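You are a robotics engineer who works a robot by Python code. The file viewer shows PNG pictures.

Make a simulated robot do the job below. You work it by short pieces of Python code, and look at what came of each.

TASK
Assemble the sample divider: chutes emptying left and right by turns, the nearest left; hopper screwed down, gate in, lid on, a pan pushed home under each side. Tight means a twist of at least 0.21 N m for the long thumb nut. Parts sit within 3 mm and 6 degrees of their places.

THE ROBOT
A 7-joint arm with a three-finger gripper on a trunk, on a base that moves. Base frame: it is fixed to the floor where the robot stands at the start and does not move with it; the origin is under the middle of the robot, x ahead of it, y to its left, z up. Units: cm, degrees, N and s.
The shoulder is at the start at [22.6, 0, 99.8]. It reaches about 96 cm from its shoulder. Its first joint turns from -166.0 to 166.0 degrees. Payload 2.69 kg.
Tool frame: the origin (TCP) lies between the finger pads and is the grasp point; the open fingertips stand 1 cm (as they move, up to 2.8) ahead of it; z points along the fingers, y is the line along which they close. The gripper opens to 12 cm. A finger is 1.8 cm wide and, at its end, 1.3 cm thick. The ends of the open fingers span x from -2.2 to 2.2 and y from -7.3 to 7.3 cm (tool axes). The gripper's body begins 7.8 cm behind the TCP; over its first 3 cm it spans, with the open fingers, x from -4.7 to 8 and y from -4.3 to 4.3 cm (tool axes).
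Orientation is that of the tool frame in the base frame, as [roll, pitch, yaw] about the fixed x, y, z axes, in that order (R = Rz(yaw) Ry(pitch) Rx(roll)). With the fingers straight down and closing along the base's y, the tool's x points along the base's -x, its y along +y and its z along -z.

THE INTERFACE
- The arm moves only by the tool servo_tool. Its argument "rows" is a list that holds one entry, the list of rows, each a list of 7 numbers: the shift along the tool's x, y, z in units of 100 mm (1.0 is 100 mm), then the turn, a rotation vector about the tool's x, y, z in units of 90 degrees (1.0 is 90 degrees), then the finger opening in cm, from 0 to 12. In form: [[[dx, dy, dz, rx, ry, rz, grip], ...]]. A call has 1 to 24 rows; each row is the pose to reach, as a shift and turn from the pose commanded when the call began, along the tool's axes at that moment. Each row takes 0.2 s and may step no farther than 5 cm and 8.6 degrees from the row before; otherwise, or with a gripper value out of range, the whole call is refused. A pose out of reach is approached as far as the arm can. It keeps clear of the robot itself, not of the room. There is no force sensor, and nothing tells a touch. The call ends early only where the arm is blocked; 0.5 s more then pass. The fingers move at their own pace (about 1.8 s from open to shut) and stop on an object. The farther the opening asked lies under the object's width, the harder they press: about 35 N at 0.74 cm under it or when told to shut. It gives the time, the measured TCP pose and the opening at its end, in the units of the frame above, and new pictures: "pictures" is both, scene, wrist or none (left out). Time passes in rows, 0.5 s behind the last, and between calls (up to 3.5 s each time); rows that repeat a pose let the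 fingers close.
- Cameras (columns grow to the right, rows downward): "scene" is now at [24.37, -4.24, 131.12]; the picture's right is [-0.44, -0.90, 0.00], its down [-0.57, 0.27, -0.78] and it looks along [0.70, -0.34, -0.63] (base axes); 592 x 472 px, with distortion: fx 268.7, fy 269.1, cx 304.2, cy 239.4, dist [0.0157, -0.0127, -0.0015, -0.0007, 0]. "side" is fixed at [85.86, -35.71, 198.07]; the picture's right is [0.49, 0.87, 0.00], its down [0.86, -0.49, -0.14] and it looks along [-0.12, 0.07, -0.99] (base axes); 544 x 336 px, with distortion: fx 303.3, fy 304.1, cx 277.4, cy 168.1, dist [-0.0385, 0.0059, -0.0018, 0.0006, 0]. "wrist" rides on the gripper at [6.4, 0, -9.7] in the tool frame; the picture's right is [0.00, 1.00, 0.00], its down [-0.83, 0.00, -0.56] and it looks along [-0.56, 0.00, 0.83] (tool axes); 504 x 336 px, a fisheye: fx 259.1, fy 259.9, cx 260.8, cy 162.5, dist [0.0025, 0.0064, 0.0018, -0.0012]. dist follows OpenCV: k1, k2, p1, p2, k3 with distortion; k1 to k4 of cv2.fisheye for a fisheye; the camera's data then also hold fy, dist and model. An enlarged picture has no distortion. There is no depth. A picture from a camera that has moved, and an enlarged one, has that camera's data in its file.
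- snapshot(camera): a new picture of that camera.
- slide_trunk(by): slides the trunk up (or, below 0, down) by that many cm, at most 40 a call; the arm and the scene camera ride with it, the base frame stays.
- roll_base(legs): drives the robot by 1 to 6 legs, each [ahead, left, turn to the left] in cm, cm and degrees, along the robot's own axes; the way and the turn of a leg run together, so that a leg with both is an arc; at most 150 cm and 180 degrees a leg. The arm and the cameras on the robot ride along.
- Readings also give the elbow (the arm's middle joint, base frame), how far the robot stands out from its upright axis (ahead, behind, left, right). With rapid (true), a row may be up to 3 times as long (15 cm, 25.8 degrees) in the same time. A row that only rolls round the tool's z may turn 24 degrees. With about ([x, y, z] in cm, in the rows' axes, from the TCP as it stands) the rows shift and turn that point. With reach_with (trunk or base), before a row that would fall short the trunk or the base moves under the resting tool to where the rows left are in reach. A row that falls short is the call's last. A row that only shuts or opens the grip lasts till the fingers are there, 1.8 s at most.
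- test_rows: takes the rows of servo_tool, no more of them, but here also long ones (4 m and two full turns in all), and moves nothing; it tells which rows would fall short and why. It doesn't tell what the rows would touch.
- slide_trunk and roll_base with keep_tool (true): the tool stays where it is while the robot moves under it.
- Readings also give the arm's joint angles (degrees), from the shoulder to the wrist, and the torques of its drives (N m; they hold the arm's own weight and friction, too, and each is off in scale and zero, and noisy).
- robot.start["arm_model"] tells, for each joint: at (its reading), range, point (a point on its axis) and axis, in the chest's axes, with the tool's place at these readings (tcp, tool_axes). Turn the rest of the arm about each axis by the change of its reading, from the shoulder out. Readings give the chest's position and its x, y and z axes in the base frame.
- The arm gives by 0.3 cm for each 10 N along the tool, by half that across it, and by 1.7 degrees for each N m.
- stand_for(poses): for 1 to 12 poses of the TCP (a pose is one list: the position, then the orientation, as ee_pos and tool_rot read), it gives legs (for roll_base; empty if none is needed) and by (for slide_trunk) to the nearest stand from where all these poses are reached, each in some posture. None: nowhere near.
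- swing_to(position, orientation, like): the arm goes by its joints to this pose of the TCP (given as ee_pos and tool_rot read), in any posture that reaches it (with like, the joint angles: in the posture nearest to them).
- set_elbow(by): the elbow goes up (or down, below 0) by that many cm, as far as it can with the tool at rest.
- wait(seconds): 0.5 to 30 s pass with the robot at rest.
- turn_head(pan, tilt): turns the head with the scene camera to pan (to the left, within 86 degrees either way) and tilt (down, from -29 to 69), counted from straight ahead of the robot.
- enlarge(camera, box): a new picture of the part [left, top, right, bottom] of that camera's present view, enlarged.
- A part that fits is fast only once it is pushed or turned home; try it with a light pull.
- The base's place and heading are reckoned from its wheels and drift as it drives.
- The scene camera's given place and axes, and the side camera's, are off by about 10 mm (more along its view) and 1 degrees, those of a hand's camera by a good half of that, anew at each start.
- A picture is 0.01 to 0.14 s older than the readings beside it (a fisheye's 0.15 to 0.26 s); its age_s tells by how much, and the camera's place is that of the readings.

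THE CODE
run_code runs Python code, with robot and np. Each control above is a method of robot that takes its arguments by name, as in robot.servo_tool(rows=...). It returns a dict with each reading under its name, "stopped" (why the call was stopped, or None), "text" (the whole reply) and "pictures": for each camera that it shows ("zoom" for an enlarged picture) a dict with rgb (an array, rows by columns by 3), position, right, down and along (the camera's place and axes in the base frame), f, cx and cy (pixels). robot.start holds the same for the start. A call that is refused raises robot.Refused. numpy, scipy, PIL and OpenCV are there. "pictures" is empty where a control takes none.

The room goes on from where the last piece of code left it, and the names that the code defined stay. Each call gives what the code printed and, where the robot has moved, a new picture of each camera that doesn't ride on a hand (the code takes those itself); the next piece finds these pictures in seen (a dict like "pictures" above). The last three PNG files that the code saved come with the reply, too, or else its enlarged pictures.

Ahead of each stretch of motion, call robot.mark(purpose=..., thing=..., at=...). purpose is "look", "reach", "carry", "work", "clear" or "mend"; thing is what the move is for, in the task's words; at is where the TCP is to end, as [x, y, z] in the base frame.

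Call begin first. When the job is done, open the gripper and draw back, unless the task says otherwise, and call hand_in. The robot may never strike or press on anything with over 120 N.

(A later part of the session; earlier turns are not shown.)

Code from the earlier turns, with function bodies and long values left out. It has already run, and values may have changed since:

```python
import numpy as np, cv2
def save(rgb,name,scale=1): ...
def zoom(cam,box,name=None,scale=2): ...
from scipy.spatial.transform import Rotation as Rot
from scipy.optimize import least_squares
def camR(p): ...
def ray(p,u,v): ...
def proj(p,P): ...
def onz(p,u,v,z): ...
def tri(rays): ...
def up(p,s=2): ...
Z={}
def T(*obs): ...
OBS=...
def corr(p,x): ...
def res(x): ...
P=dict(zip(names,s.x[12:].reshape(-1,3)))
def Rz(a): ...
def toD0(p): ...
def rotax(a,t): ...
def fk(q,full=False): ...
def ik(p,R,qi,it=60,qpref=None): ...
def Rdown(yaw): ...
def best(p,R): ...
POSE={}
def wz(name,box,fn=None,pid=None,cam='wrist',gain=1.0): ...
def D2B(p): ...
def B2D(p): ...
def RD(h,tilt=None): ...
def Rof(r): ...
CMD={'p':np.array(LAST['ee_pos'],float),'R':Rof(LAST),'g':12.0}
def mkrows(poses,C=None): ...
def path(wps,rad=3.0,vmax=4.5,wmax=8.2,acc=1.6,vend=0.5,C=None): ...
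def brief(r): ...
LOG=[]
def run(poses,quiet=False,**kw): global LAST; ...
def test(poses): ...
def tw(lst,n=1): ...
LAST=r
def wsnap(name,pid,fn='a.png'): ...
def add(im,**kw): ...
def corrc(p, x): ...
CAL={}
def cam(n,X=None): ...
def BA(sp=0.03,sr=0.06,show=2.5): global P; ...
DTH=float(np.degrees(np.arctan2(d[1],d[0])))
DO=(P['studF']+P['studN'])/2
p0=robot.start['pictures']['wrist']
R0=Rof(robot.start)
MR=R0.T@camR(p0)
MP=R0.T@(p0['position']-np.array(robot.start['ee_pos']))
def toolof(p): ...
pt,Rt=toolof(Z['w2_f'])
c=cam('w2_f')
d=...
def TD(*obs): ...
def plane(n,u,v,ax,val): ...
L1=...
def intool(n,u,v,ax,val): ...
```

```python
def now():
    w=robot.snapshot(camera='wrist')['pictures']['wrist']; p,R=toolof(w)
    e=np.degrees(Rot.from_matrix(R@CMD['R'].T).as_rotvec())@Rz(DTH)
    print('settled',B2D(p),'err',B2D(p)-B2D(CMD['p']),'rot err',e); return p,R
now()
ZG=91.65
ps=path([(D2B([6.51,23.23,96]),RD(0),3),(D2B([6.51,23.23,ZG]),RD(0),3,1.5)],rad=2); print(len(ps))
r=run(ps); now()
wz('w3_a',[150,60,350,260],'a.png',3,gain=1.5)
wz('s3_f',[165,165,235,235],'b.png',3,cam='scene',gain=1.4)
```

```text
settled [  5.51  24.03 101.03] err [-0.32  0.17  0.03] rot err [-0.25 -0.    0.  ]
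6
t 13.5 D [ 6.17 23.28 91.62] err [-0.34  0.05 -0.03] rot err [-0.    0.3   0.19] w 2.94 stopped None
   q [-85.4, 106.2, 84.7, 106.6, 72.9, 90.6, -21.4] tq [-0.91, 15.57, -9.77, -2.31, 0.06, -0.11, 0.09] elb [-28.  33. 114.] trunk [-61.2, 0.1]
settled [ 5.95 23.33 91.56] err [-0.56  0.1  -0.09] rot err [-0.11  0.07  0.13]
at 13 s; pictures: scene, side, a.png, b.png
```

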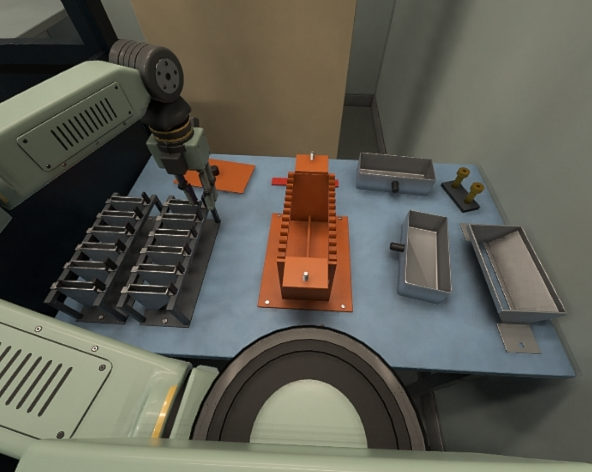

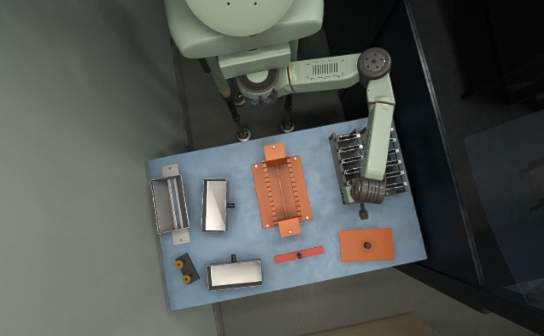

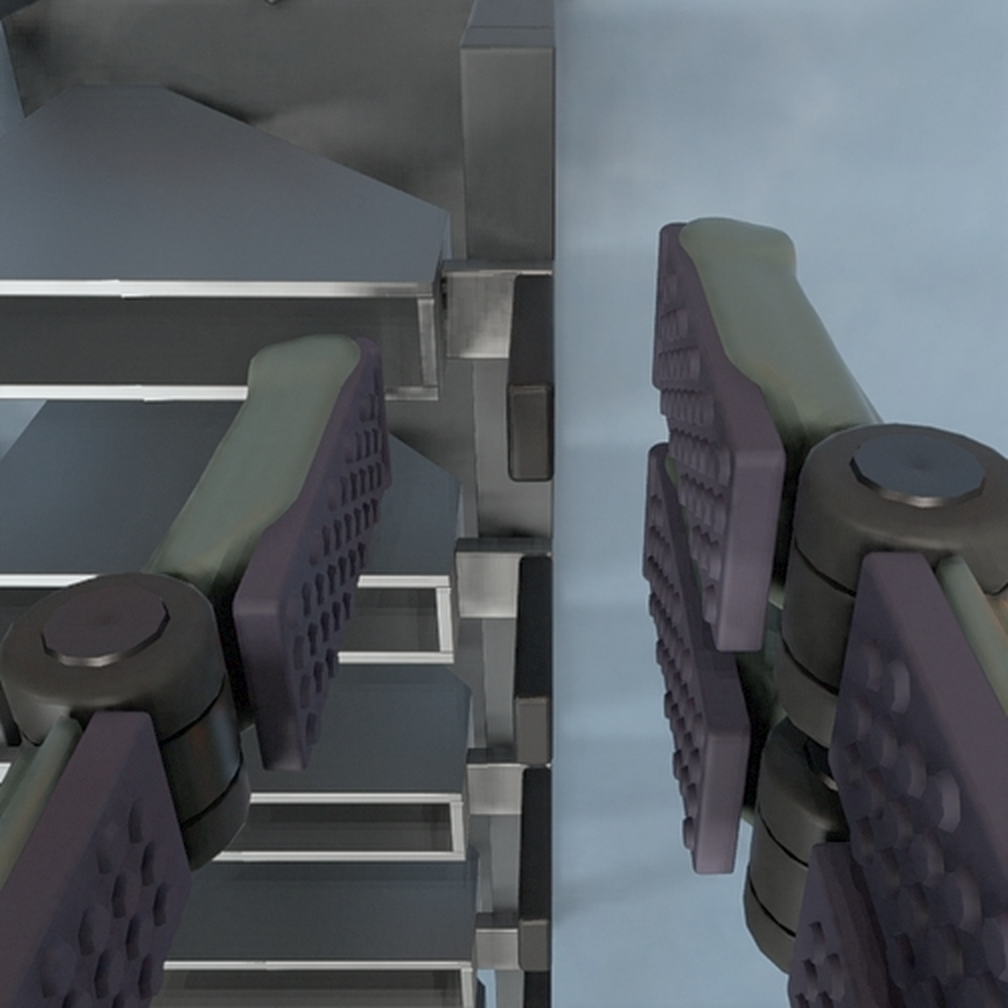

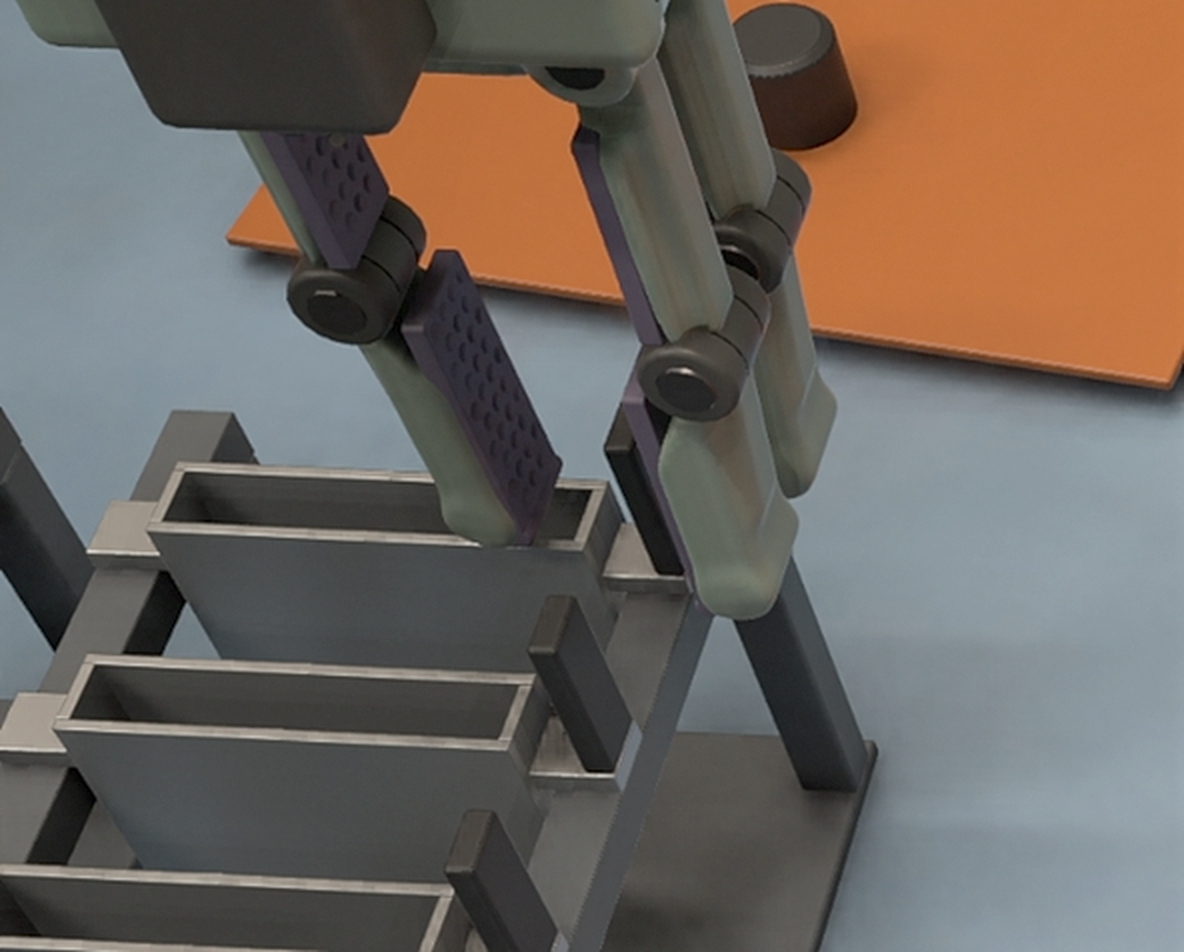

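```python
for c,r in LOG: print(B2D(c['p']),B2D(r['ee_pos']),r['robot x, y, heading'],r['chest position'],np.round(r['chest axes'],4).tolist())
for n in ('w0_b1','w1_b1','w2_f','w3_a'): print(n,B2D(toolof(Z[n])[0]))
def camw(n): return corrc(Z[n],CAL['wrist'])
def planew(n,u,v,ax,val):
    o,d=ray(camw(n),u,v); o=B2D(o); d=d@Rz(DTH); return o+d*(val-o[ax])/d[ax]
print('tab top',planew('w3_a',531,433,2,90.87),'A5',planew('w3_a',533,731,2,90.87),'rim',planew('w3_a',437,284,2,88.74),planew('w3_a',437,399,2,88.74))
print(intool('w3_a',531,433,2,0.69))
print(robot.snapshot(camera='wrist')['taken'])
```

```text
[ -3.44   0.76 111.  ] [ -3.58   0.81 111.09] [26.24, -14.68, -18.1] [38.57, -18.42, 103.43] [[0.9505, -0.3109, -0.0001], [0.3109, 0.9505, 0.0], [0.0, 0.0, 1.0]]
[  5.83  23.86 101.  ] [  5.74  23.93 100.96] [26.24, -14.68, -18.1] [38.56, -18.41, 103.47] [[0.9505, -0.3109, 0.0001], [0.3109, 0.9505, -0.0001], [0.0, 0.0001, 1.0]]
[ 6.51 23.23 91.65] [ 6.17 23.28 91.62] [26.24, -14.68, -18.1] [38.57, -18.41, 103.47] [[0.9505, -0.3109, -0.0001], [0.3109, 0.9505, 0.0], [0.0001, 0.0, 1.0]]
w0_b1 [-15.17 -15.64 115.56]
w1_b1 [ -3.72   0.98 111.06]
w2_f [  5.51  24.03 101.03]
w3_a [ 5.95 23.33 91.56]
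tab top [ 6.65 23.12 90.87] A5 [ 2.64 23.12 90.87] rim [ 7.33 24.19 88.74] [ 5.9  24.26 88.74]
[0.7  0.22 0.69]
at 13 s; pictures: none, as the robot has not moved
```

```python
def pnp(n,obs,prior=(1,1.0)):
    c=camw(n); X=np.array([D2B(o[0]) for o in obs]); U=np.array([o[1] for o in obs],float)
    s=least_squares(lambda x:np.r_[((proj(corr(c,x),X)-U)/1.3).ravel(),x[:3]/prior[0],x[3:]/prior[1]],np.zeros(6),loss='soft_l1')
    print('dpos',s.x[:3]@Rz(DTH),'drot',s.x[3:]@Rz(DTH),'res',np.round(s.fun[:-6]*1.3,1)); return s.x
obs=[([6.51,23.23,90.87],(531,433)),([2.3,23.23,90.87],(533,731)),([7.25,24.38,88.74],(437,284)),([5.77,24.38,88.74],(437,399)),
([3.05,24.38,88.74],(450,576)),([1.57,24.38,88.74],(453,662)),([-1.15,24.38,88.74],(462,795)),([-2.63,24.38,88.74],(465,861)),([-5.35,24.38,88.74],(471,962)),([9.6,24.06,87.5],(461,46)),([7.25,29.92,79.65],(165,88)),([7.25,31.6,79.65],(75,86))]
x=pnp('w3_a',obs); x=pnp('w3_a',obs,(1,.05))
CAL[('scene',3)]=CAL[('scene',2)]
print(Z['s2_f']['position'],Z['s3_f']['position'],np.round(Z['s2_f']['along'],4).tolist(),np.round(Z['s3_f']['along'],4).tolist())
print('A6 rim by head',plane('s3_f',146,530,2,88.74),plane('s3_f',584,548,2,88.74))
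print('thumb',plane('s3_f',530,543,1,23.3+1.78),plane('s3_f',561,461,1,23.3+1.78))
print('thumb before',plane('s2_f',500,414,1,24.03+1.78),plane('s2_f',527,360,1,24.03+1.78))
for n in ('w2_f','w3_a'): print({k:(np.round(v,4).tolist()) for k,v in Z[n].items() if k!='rgb'})
```

```text
dpos [0.14 0.15 0.52] drot [-0.2   0.    0.07] res [ 0.1 -0.6 -0.1 -1.2 -3.2  0.8  3.   0.  -0.3  1.9  1.3 -0.4 -0.4  0.6  0.1 -1.5 -0.2  1.6 -0.3  0.2  2.7 -1.1 -1.3  0.1]
dpos [0.14 0.1  0.51] drot [-0.03  0.    0.01] res [-0.7 -0.5 -0.5 -0.9 -3.6  0.7  2.7 -0.  -0.3  2.   1.4 -0.2 -0.1  0.8  0.4 -1.2  0.2  1.9 -0.5 -0.1  4.1 -1.3  0.2 -0.1]
[ 49.26 -21.48 132.31] [ 49.28 -21.49 132.31] [0.5526, -0.15, -0.8198] [0.5525, -0.1499, -0.8199]
A6 rim by head [ 5.72 31.57 88.74] [ 5.77 24.38 88.74]
thumb [ 5.52 25.08 89.08] [ 7.32 25.08 89.11]
thumb before [ 4.79 25.81 98.63] [ 6.6  25.81 98.63]
{'position': [100.01, -12.71, 110.63], 'right': [-0.3073, -0.9516, 0.0027], 'down': [-0.7889, 0.2564, 0.5585], 'along': [-0.5321, 0.1694, -0.8296], 'f': 1423.0, 'cx': 541.1, 'cy': 456.7, 'age_s': 0.212}
{'position': [100.19, -13.58, 101.15], 'right': [-0.3147, -0.9491, 0.0003], 'down': [-0.7867, 0.2611, 0.5594], 'along': [-0.5311, 0.1758, -0.8289], 'f': 1164.4, 'cx': 564.5, 'cy': 517.9, 'age_s': 0.195}
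at 13 s; pictures: none, as the robot has not moved
```

```python
now()
wz('w3_a',[150,60,350,260],'a.png',3,gain=1.5)
print({k:(np.round(v,4).tolist()) for k,v in Z['w3_a'].items() if k!='rgb'})
for k in range(3): 
    w=robot.snapshot(camera='wrist')['pictures']['wrist']; print(w['position'],w['age_s'])
```

```text
settled [ 5.95 23.33 91.56] err [-0.56  0.1  -0.09] rot err [-0.11  0.07  0.13]
{'position': [100.19, -13.58, 101.15], 'right': [-0.3147, -0.9491, 0.0003], 'down': [-0.7867, 0.2611, 0.5594], 'along': [-0.5311, 0.1758, -0.8289], 'f': 1164.4, 'cx': 564.5, 'cy': 517.9, 'age_s': 0.195}
[100.19 -13.58 101.15] 0.195
[100.19 -13.58 101.15] 0.195
[100.19 -13.58 101.15] 0.195
at 13 s; pictures: a.png
```

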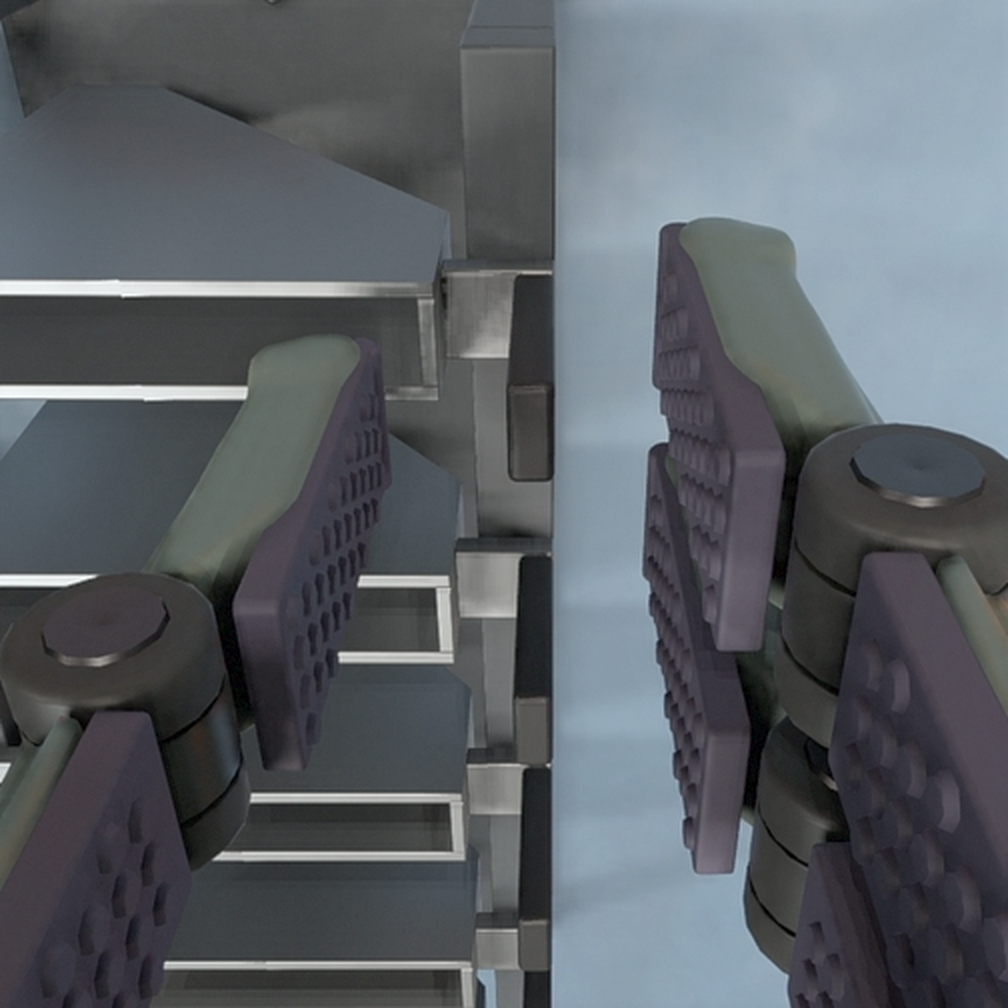

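```python
r=robot.wait(seconds=0.6); brief(r); now()
wz('w3_a',[150,60,350,260],'a.png',3,gain=1.5)
```

```text
t 14.1 D [ 6.15 23.27 91.65] err [-0.36  0.04  0.  ] rot err [-0.    0.3   0.19] w 2.94 stopped None
   q [-85.5, 106.2, 84.7, 106.6, 72.8, 90.5, -21.4] tq [-0.14, 15.92, -10.04, -2.16, 0.01, -0.01, 0.05] elb [-28.  33. 114.] trunk [-61.2, 0.1]
settled [ 5.94 23.33 91.59] err [-0.57  0.1  -0.06] rot err [-0.14  0.02  0.12]
at 14 s; pictures: scene, side, a.png
```

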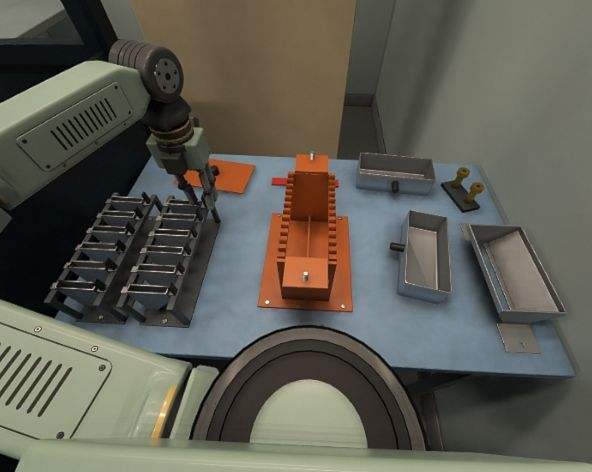

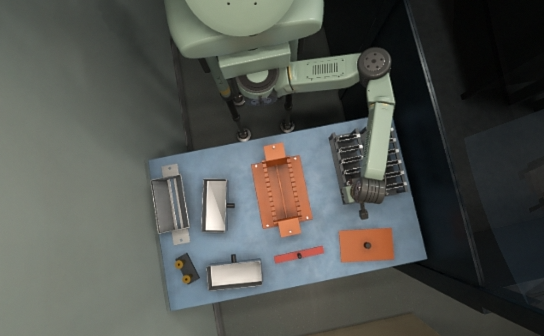

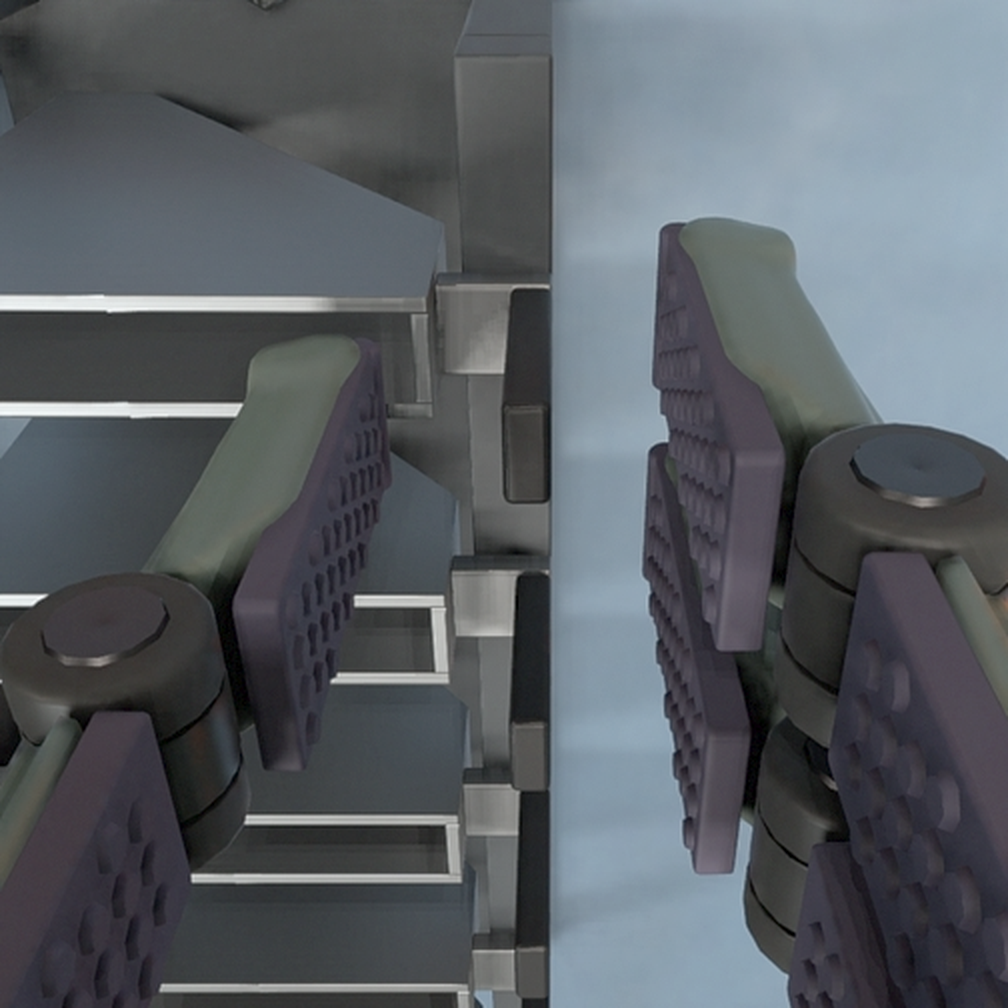

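```python
obs=[([6.51,23.23,90.87],(526,453)),([2.3,23.23,90.87],(530,756)),([7.25,24.38,88.74],(430,299)),([5.77,24.38,88.74],(431,417)),
([3.05,24.38,88.74],(445,596)),([1.57,24.38,88.74],(448,684)),([-1.15,24.38,88.74],(458,816)),([-2.63,24.38,88.74],(461,882)),([-5.35,24.38,88.74],(468,985)),([9.6,24.06,87.5],(455,55)),([7.25,29.92,79.65],(157,96))]
x=pnp('w3_a',obs); x=pnp('w3_a',obs,(1,.05))
print(np.round(MR,4))
for c,r in LOG+[(None,LAST)]: print(r['ee_pos'],r['tool_rot'])
for (n,r) in [('w1_b1',LOG[0][1]),('w2_f',LOG[1][1]),('w3_a',LOG[2][1])]:
    R=Rof(r); print(n,R.T@(Z[n]['position']-np.array(r['ee_pos'])),np.degrees(Rot.from_matrix(R.T@camR(Z[n])@MR.T).as_rotvec()))
    q=np.array(r['joint angles']); pf,Rf=fk(q); Rc=np.array(r['chest axes']).T; pf=np.array(r['chest position'])+Rc@pf; Rf=Rc@Rf
    print('   fk',B2D(pf),'cam in fk frame',Rf.T@(Z[n]['position']-pf),np.degrees(Rot.from_matrix(Rf.T@camR(Z[n])@MR.T).as_rotvec()))
```

```text
dpos [0.15 0.13 0.08] drot [-0.33 -0.07  0.02] res [ 0.9  0.  -0.2 -1.4 -3.1  0.9  2.7 -0.9 -0.5  1.6  1.5 -1.9 -0.5  1.3  0.4 -0.4 -0.4  1.1 -1.1  0.4  0.4 -1.3]
dpos [0.16 0.06 0.06] drot [-0.03 -0.01  0.  ] res [-0.1  0.5 -0.9 -0.8 -3.2  0.8  2.8 -0.9 -0.4  1.6  1.7 -1.8 -0.2  1.2  0.6 -0.5 -0.2  0.9 -0.6 -0.   3.4 -2.3]
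[[ 0.01 -0.83 -0.56]
 [ 1.    0.01  0.  ]
 [ 0.   -0.56  0.83]]
[77.71, -29.73, 111.09] [179.6, -0.3, -113.2]
[93.98, -10.84, 100.96] [179.9, 0.2, -18.0]
[94.18, -11.59, 91.62] [180.0, 0.3, -18.6]
[94.18, -11.59, 91.62] [180.0, 0.3, -18.6]
w1_b1 [ 6.36  0.17 -9.58] [-0.09  0.09  0.03]
   fk [ -3.7    0.77 110.95] cam in fk frame [ 6.31  0.05 -9.72] [-0.1   0.13  0.07]
w2_f [ 6.28 -0.07 -9.69] [-0.15  0.2   0.22]
   fk [  5.64  23.9  100.91] cam in fk frame [ 6.37 -0.13 -9.75] [-0.16  0.26 -0.03]
w3_a [ 6.26 -0.03 -9.6 ] [-0.14  0.28  0.07]
   fk [ 6.22 23.27 91.5 ] cam in fk frame [ 6.21 -0.07 -9.72] [-0.17  0.29 -0.04]
at 14 s; pictures: none, as the robot has not moved
```

```python
from scipy.ndimage import map_coordinates, gaussian_filter
def box(u0,u1,v0,v1,z0,z1): return np.array([[min(u0,u1),min(v0,v1),z0],[max(u0,u1),max(v0,v1),z1]],float)
def bedges(b,which='all'):
    E=[]
    for ax in range(3):
        o=[a for a in range(3) if a!=ax]
        for i in (0,1):
            for j in (0,1):
                p=b[0].copy();p[o[0]]=b[i,o[0]];p[o[1]]=b[j,o[1]];q=p.copy();q[ax]=b[1,ax]
                if which=='top' and (ax==2 or j==0): continue
                E.append((p,q))
    return E
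def samp(E,step=0.5,trim=0.15):
    Ps=[];Ds=[]
    for p,q in E:
        p=np.array(p,float);q=np.array(q,float);L=np.linalg.norm(q-p)
        if L<2.5*trim: continue
        d=(q-p)/L; n=max(2,int((L-2*trim)/step)+1)
        for t in np.linspace(trim,L-trim,n): Ps.append(p+d*t);Ds.append(d)
    return np.array(Ps),np.array(Ds)
def hidden(o,Ps,boxes,eps=0.03):
    d=Ps-o; h=np.zeros(len(Ps),bool); d=np.where(np.abs(d)<1e-9,1e-9,d)
    for b in boxes:
        t0=(b[0]+eps-o)/d;t1=(b[1]-eps-o)/d
        tn=np.minimum(t0,t1).max(1);tf=np.maximum(t0,t1).min(1)
        h|=(tn<tf)&(tn<0.999)&(tf>0)
    return h
ZT=78.6
BB=[box(-13,13,-10,10,ZT,79.05),box(-10.5,10.5,-.25,.25,79.05,81.5)]; BE=bedges(BB[0],'top')+bedges(BB[1],'top')
for s_ in (-1,1):
    for b in (box(s_*10.5,s_*11.1,-5,5,79.05,94.85),box(s_*10.5,s_*15.9,-3.5,3.5,94.85,95.57),box(-10.5,10.5,s_*3.8,s_*5,92.9,94.07)):
        BB.append(b); BE+=bedges(b)
    for k in range(13):
        u=-10.2+1.7*k; BB.append(box(u-.18,u+.18,s_*3.8,s_*5,94.07,94.6)); BE.append(([u,s_*3.8,94.87],[u,s_*5,94.87]))
VR=[27.98,41.0]; UR=[-14.5+4.2*i for i in range(6)]
for vc in VR:
    for s_ in (-1,1):
        b=box(-17.6,9.6,vc+s_*3.95,vc+s_*4.98,86.5,87.47); BB.append(b); BE+=bedges(b,'top')
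        for u in (-17.1,9.1): BB.append(box(u-.5,u+.5,vc+s_*3.95,vc+s_*4.98,79,86.5))
# chute in its own frame: origin at the middle of the ears' underside, outlet at +y, tab at -y
CB=[box(-.75,.75,-3.6,3.6,-1.1,1.26),box(-.575,.575,3.6,4.98,0,.42),box(-.575,.575,-4.98,-3.6,0,.42),box(-.575,.575,-4.99,-4.51,.42,3.4),box(-.75,.75,-1.5,3.6,-3.6,-1.1),box(-.75,.75,.5,3.6,-6,-3.6),box(-.75,.75,2,3.6,-7.8,-6)]
CE=bedges(CB[0],'top')+bedges(CB[1],'top')+[([x,3.6,1.26],[x,3.6,-7.8]) for x in (-.75,.75)]+[([x,-3.6,-1.1],[x,2,-7.8]) for x in (-.75,.75)]+[([x,2,-7.8],[x,3.6,-7.8]) for x in (-.75,.75)]
def place(bs,es,t,flip=False):
    S=np.array([-1,-1,1.]) if flip else np.ones(3)
    return [np.sort(b*S,axis=0)+t for b in bs],[(np.array(p)*S+t,np.array(q)*S+t) for p,q in es]
CH={('R',j,i):(np.array([UR[i],VR[j],87.47]),False) for j in (0,1) for i in range(6)}
def world():
    B=list(BB);E=list(BE)
    for t,f in CH.values():
        b,e=place(CB,CE[:8],t,f);B+=b;E+=e
    return B,E
def handboxes(w):
    h=w/2; zt=2.6 if w<8 else 1.6
    return [box(-1.05,1.05,-h-1.9,-h+.05,-2.6,zt),box(-2.35,2.35,h-.05,h+1.9,-2.6,zt),box(-1.2,1.2,-max(h+2.8,4.4),-min(h,1.8)+.1,-8,-2.2),box(-2.5,2.5,min(h,1.8)-.1,max(h+2.8,4.4),-8,-2.2)]
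# camera on the tool, as the fingers and the adjustment gave it
_c=corrc(Z['w2_f'],CAL['wrist']); _p,_R=toolof(Z['w2_f']); CP=(_c['position']-_p)@_R; CR=_R.T@camR(_c)
TILES=[[l,t,l+168,t+168] for t in (0,168) for l in (20,168,316)]
def grab(boxes=TILES):
    T=[robot.enlarge(camera='wrist',box=b)['pictures']['zoom'] for b in boxes]
    for t in T:
        g=np.sqrt(t['rgb'].astype(np.float32)/255); t['g']=gaussian_filter(g,(0.8,0.8,0))
    return T
def pix(t,Q): return np.c_[t['f']*Q[:,0]/Q[:,2]+t['cx'],t['f']*Q[:,1]/Q[:,2]+t['cy']]
def efit(T,Ps,Ds,R,t,prior=(0.5,0.7),ranges=(0.5,0.25,0.12,0.08),dbg=None,about=None,thr=0.012):
    """model points in their own frame; pose (R,t): x_cam=R x+t. Search ranges in cm."""
    about=Ps.mean(0) if about is None else np.array(about,float)
    def tf(x): 
        dR=Rot.from_rotvec(np.radians(x[3:])).as_matrix(); return R@dR,t+R@(about+x[:3]-dR@about)
    x=np.zeros(6)
    for rg in ranges:
        Rn,tn=tf(x); Q=Ps@Rn.T+tn; Q2=(Ps+0.05*Ds)@Rn.T+tn; M=[]
        for ti in T:
            H,W=ti['g'].shape[:2]; a=pix(ti,Q); b=pix(ti,Q2)-a; ln=np.linalg.norm(b,axis=1)
            ok=np.where((Q[:,2]>3)&(a[:,0]>12)&(a[:,0]<W-12)&(a[:,1]>12)&(a[:,1]<H-12)&(ln>0.25*0.05*ti['f']/np.abs(Q[:,2])))[0]
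            if len(ok)==0: continue
            tg=b[ok]/ln[ok,None]; nn=np.c_[-tg[:,1],tg[:,0]]; rp=np.clip(rg*ti['f']/Q[ok,2],2,40); K=int(rp.max())+2
            ss=np.arange(-K,K+.01,.5); prof=0
            for off in (-2,0,2):
                xy=a[ok,None,:]+ss[None,:,None]*nn[:,None,:]+off*tg[:,None,:]
                prof=prof+np.stack([map_coordinates(ti['g'][...,c],[xy[...,1],xy[...,0]],order=1,mode='nearest') for c in range(3)],-1)/3
            gr=np.linalg.norm(prof[:,2:]-prof[:,:-2],axis=2)/np.sqrt(3); s2=ss[1:-1]
            pk=np.zeros_like(gr,bool); pk[:,1:-1]=(gr[:,1:-1]>=gr[:,2:])&(gr[:,1:-1]>gr[:,:-2])
            sc=np.where(pk&(gr>thr)&(np.abs(s2)[None]<=rp[:,None]),np.sqrt(gr)*np.exp(-.5*(s2[None]/(0.6*rp[:,None]))**2),0)
            j=sc.argmax(1); ar=np.arange(len(ok)); good=sc[ar,j]>0; j=np.clip(j,1,len(s2)-2)
            y0,y1,y2=gr[ar,j-1],gr[ar,j],gr[ar,j+1]; so=s2[j]+0.25*(y0-y2)/np.minimum(y0-2*y1+y2,-1e-9)*good
            M.append((ti,ok[good],(a[ok]+so[:,None]*nn)[good],nn[good]))
        def res(x):
            Rn,tn=tf(x); Q=Ps@Rn.T+tn
            return np.concatenate([((pix(ti,Q[i])-u)*n).sum(1)*Q[i,2]/ti['f']/max(rg*.25,0.025) for ti,i,u,n in M])
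        def full(x):
            r=res(x); return np.r_[np.sign(r)*np.sqrt(np.log1p(r*r))*0.5,x[:3]/prior[0],x[3:]/prior[1]]
        x=least_squares(full,x).x
    r=res(x)*max(rg*.25,0.025); Rn,tn=tf(x)
    if dbg:
        ims=[]
        for ti in T:
            im=(np.sqrt(ti['rgb']/255.)*255).astype(np.uint8).copy(); Q=Ps@Rn.T+tn
            for u,v in pix(ti,Q[Q[:,2]>3]):
                if abs(u)<3000 and abs(v)<3000: cv2.circle(im,(int(round(u)),int(round(v))),1,(0,255,0),-1)
            ims.append(im)
        save(np.vstack([np.hstack(ims[:3]),np.hstack(ims[3:])]) if len(ims)==6 else np.hstack(ims),dbg)
    return Rn,tn,x,(len(r),len(Ps),round(float(np.median(np.abs(r))),3))
def locate(T,guess,w,extra=(),dbg=None,**kw):
    """guess: tool pose in the divider frame; gives the true tool pose there"""
    p,R=guess; o=p+R@CP; Rc=R@CR; B,E=world(); Ps,Ds=samp(E,0.6)
    ok=~hidden(o,Ps,B)&~hidden(CP,(Ps-p)@R,handboxes(w)+list(extra),0)
    Rn,tn,x,info=efit(T,Ps[ok],Ds[ok],Rc.T,-Rc.T@o,dbg=dbg,about=p,**kw)
    Rc=Rn.T; o=-Rc@tn; R=Rc@CR.T; return o-R@CP,R,info
def inD(p,R): return B2D(p),Rz(-DTH)@R
def rerr(R,R0): return np.degrees(Rot.from_matrix(R@R0.T).as_rotvec())
T3=grab(); g=inD(*toolof(T3[0]))
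p3,R3,info=locate(T3,g,2.94,dbg='a.png'); print(p3,rerr(R3,inD(CMD['p'],CMD['R'])[1]),info)
```

```text
[ 6.05 23.41 91.63] [-0.25  0.06  0.13] (700, 1017, 0.025)
at 14 s; pictures: a.png
```

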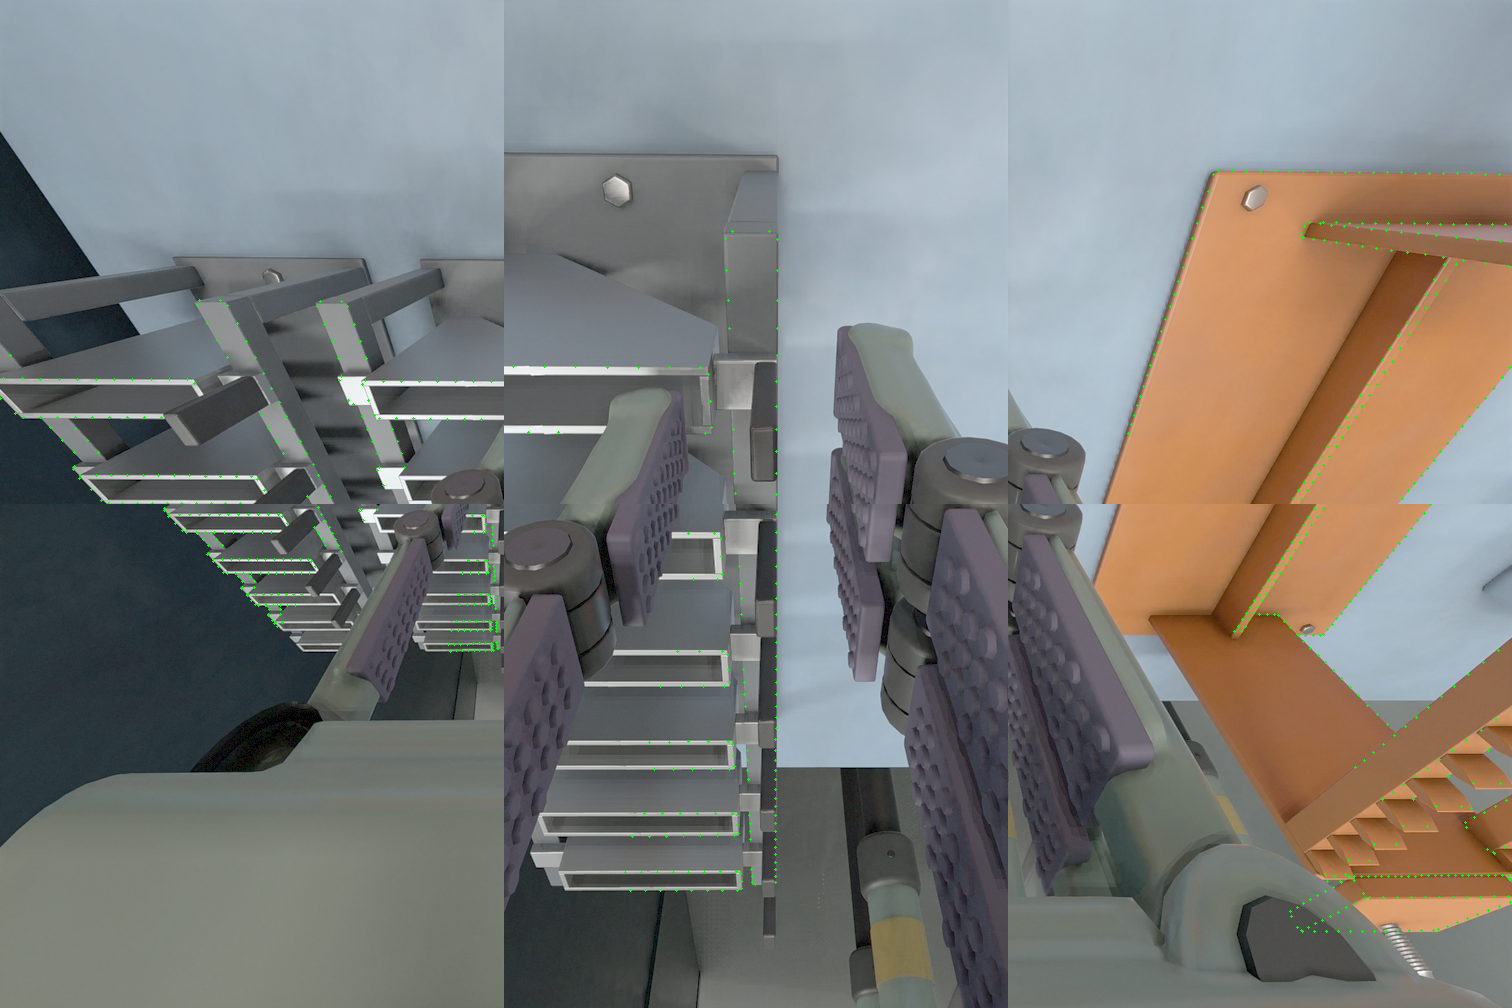

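```python
def rebase(pD,RD_,a=1.0):
    p=D2B(pD);R=Rz(DTH)@RD_
    CMD['p']=CMD['p']+a*(p-CMD['p']); CMD['R']=Rot.from_rotvec(a*Rot.from_matrix(R@CMD['R'].T).as_rotvec()).as_matrix()@CMD['R']
rebase(p3,R3)
g=D2B([6.5,23.23,ZG])
r=run([(g,RD(0),2.6),(g,RD(0),2.0),(g,RD(0),0.0),(g,RD(0),0.0)])
del CH[('R',0,5)]
HB=[np.sort(b*np.array([1,-1,-1.]),axis=0)+np.array([0,-4.75,4.18]) for b in CB]   # held chute in the tool frame
def look(extra=(),dbg=None,w=None,say=True):
    T=grab(); c=inD(CMD['p'],CMD['R']); g=inD(*toolof(T[0]))
    p,R,info=locate(T,g,LAST['width'] if w is None else w,extra,dbg=dbg)
    if say: print('true',p,'- aim',p-c[0],'rot',rerr(R,c[1]),info,'| picture pose - aim',g[0]-c[0])
    return T,p,R
def held(T,dbg=None,say=True):
    """pose of the held chute in the tool frame"""
    R0=np.diag([1,-1,-1.]); t0=np.array([0,-4.75,4.18]); Ps,Ds=samp(CE,0.25)
    oc=(CP-t0)@R0; ok=~hidden(oc,Ps,CB[:4])&~hidden(CP,Ps@R0.T+t0,handboxes(0.5),0)
    Rn,tn,x,info=efit(T,Ps[ok],Ds[ok],CR.T@R0,CR.T@(t0-CP),prior=(0.3,3),ranges=(0.6,0.3,0.15,0.08),about=[0,-4.75,2.5],dbg=dbg)
    if say: print('held: tab shift',x[:3],'turn',x[3:],info)
    return CR@Rn,CR@tn+CP
T,p,R=look(HB); Rh,th=held(T)
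wz('w4_a',[100,50,320,230],'a.png',4,gain=1.5)
```

```text
t 15.5 D [ 6.75 23.03 91.54] err [ 0.25 -0.2  -0.11] rot err [-0.    0.3   0.19] w 0.53 stopped None
   q [-84.6, 106.2, 84.9, 106.0, 72.8, 90.6, -21.6] tq [-0.34, 15.73, -9.61, -2.68, 0.06, 0.03, 0.04] elb [-28.  33. 114.] trunk [-61.2, 0.1]
true [ 6.48 23.15 91.64] - aim [-0.02 -0.08 -0.01] rot [-0.18  0.17  0.13] (492, 847, 0.023) | picture pose - aim [-0.02 -0.14  0.08]
held: tab shift [ 0.04 -0.15  0.1 ] turn [ 0.96  0.27 -0.35] (136, 170, 0.004)
at 16 s; pictures: scene, side, a.png
```

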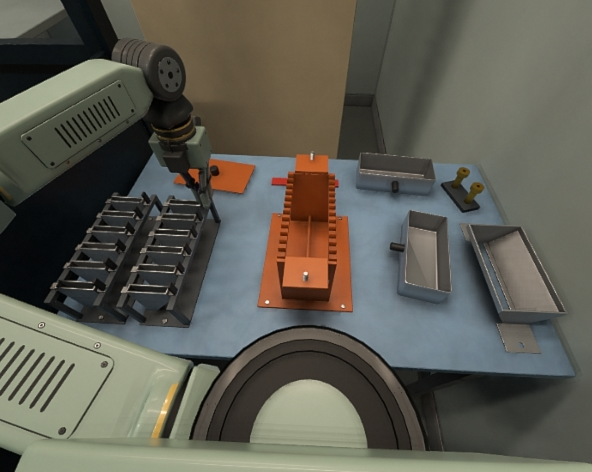

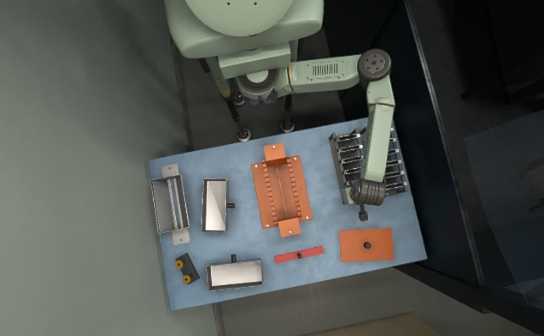

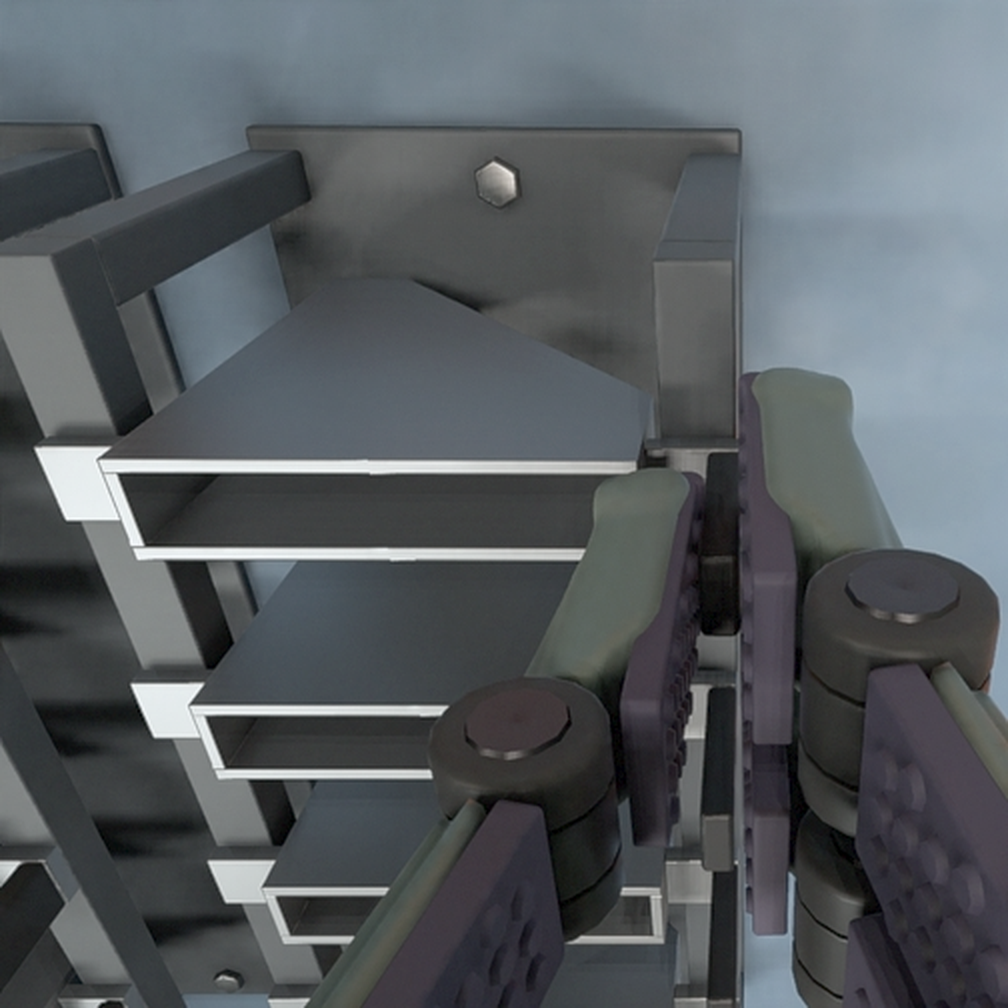

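```python
US=[-9.35+1.7*k for k in range(12)]; ZS=ZG+6.6
def mark(purpose,thing,pD): robot.mark(purpose=purpose,thing=thing,at=[float(a) for a in D2B(pD)])
mark('carry','chute 1',[US[0],-4.75,ZS])
ps=path([(D2B([6.5,23.0,104.5]),RD(0),0,3.5),(D2B([0,11,109.3]),RD(0),0),(D2B([US[0]+.6,-5.4,109.3]),RD(0),0),(D2B([US[0]+.6,-5.4,107]),RD(0),0)],rad=[2.5,5,1.1])
ps+=[ps[-1]]*2; print(len(ps)); test(ps)
r=run(ps)
T,p,R=look(HB,dbg='b.png'); Rh,th=held(T)
wz('w4_a',[90,0,420,260],'a.png',4,gain=1.3)
```

```text
16
every row is in reach
t 19.0 D [ -8.31  -5.75 106.9 ] err [ 0.44 -0.35 -0.1 ] rot err [-0.1   0.3   0.29] w 0.53 stopped None
   q [-68.7, 117.0, 49.8, 128.4, 43.4, 99.7, -73.4] tq [0.31, 9.33, -6.23, -6.25, 0.05, 0.08, 0.1] elb [-21.  27. 122.] trunk [-61.2, 0.1]
true [ -8.6   -5.57 107.04] - aim [ 0.15 -0.17  0.04] rot [-0.37  0.11  0.18] (534, 1260, 0.028) | picture pose - aim [ 0.15 -0.25 -0.03]
held: tab shift [ 0.03 -0.12  0.04] turn [ 0.94  0.09 -0.14] (153, 170, 0.005)
at 19 s; pictures: scene, side, b.png, a.png
```

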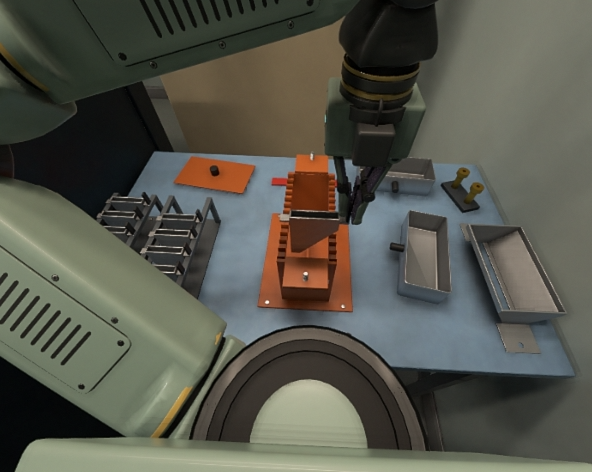

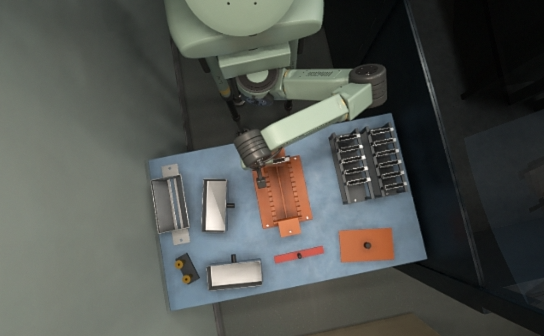

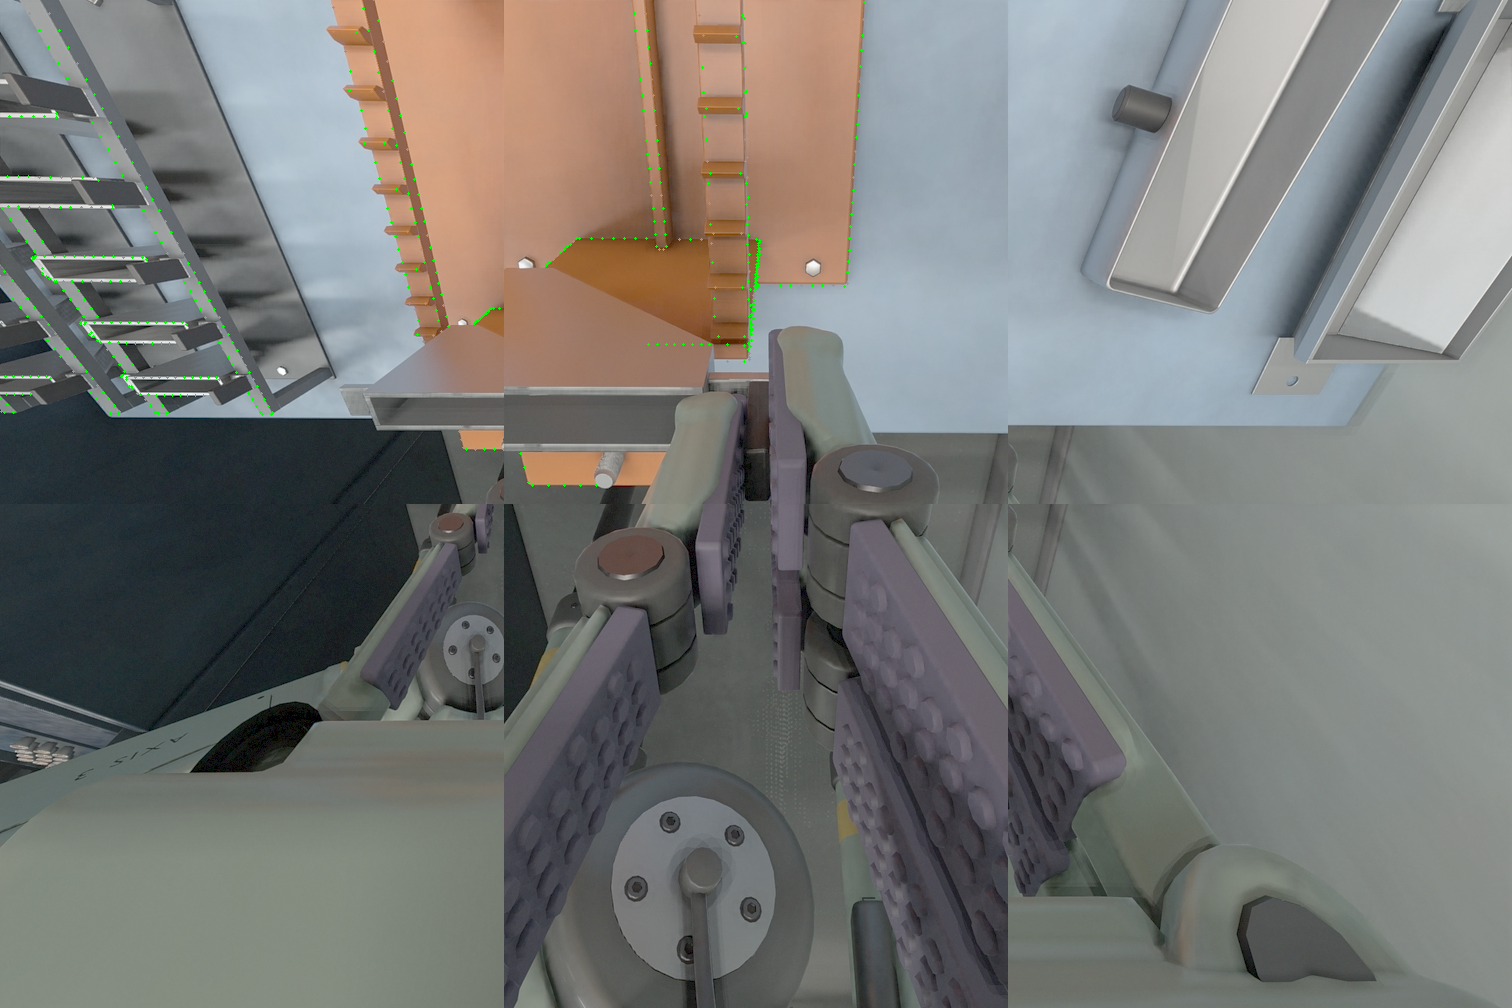

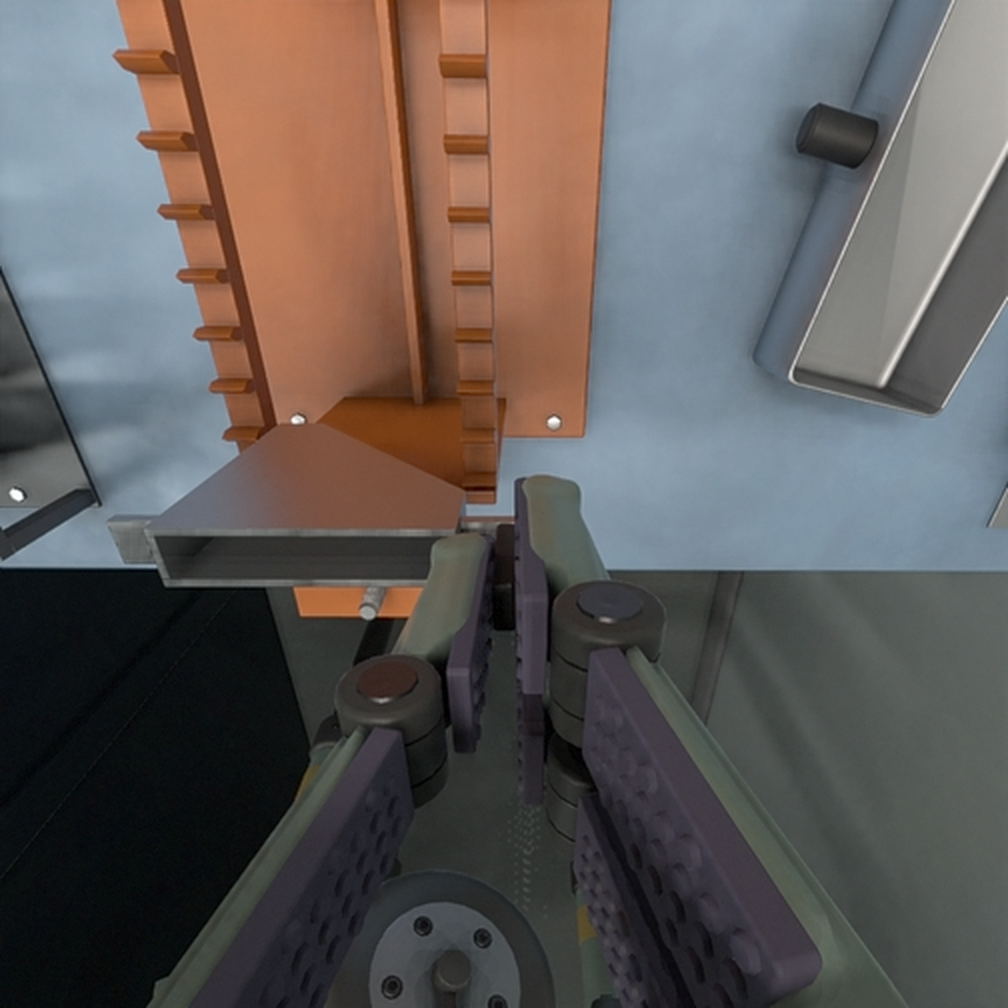

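```python
def rebase(pD,RD_,a=1.0,ar=0.3):
    p=D2B(pD);R=Rz(DTH)@RD_
    CMD['p']=CMD['p']+a*(p-CMD['p']); CMD['R']=Rot.from_rotvec(ar*Rot.from_matrix(R@CMD['R'].T).as_rotvec()).as_matrix()@CMD['R']
def slot_tool(k,Rh,th,dz=0.03):
    Rc=Rz(180*(k%2)); tc=np.array([US[k],0,94.07+dz])
    R=Rc@Rh.T; return tc-R@th,R
def insert(k,Rh,th,GO=2.6):
    pt,Rt=slot_tool(k,Rh,th); Rb=Rz(DTH)@Rt; s=1 if k%2 else -1; du=0.12 if k<11 else 0.03
    ps=path([(D2B(pt+[du,0.2*s,3.6]),Rb,0,2.6),(D2B(pt+[0,0,1.6]),Rb,0,1.6),(D2B(pt),Rb,0,0.9)],rad=[.8,.4],vend=0.3)
    ps+=[ps[-1]]+[(ps[-1][0],Rb,GO)]
    mark('carry','chute %d'%(k+1),pt); return run(ps)
def seated(T,p,R,k,dbg=None):
    Rc=Rz(180*(k%2)); tc=np.array([US[k],0,94.07]); o=p+R@CP; Rcam=R@CR
    Ps,Ds=samp(CE,0.25); W=Ps@Rc.T+tc; B,E=world()
    ok=~hidden((o-tc)@Rc,Ps,CB[:4])&~hidden(o,W,B)&~hidden(CP,(W-p)@R,handboxes(LAST['width']),0)
    Rn,tn,x,info=efit(T,Ps[ok],Ds[ok],Rcam.T@Rc,Rcam.T@(tc-o),prior=(0.4,3),ranges=(0.5,0.25,0.12,0.08),about=[0,0,0],dbg=dbg)
    print('chute',k+1,'off its seat by',Rc@x[:3],'turn',Rc@x[3:],info); return x
rebase(p,R)
r=insert(0,Rh,th)
T,p,R=look(); x=seated(T,p,R,0)
wz('w4_a',[90,20,330,230],'a.png',4,gain=1.3)
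```

```text
t 21.3 D [-9.31 -4.51 98.07] err [ 0.07  0.09 -0.17] rot err [ 0.04  0.19 -0.15] w 2.62 stopped None
   q [-71.8, 110.1, 57.9, 140.3, 52.5, 92.2, -74.7] tq [-0.14, 10.73, -6.36, -5.62, -0.08, -0.01, 0.09] elb [-21.  30. 117.] trunk [-61.2, 0.1]
true [-9.44 -4.28 98.15] - aim [-0.06  0.32 -0.09] rot [-0.33 -0.17 -0.01] (328, 1195, 0.018) | picture pose - aim [-0.21  0.34 -0.07]
chute 1 off its seat by [-0.01  0.08  0.06] turn [ 0.45  0.13 -0.06] (149, 164, 0.006)
at 21 s; pictures: scene, side, a.png
```

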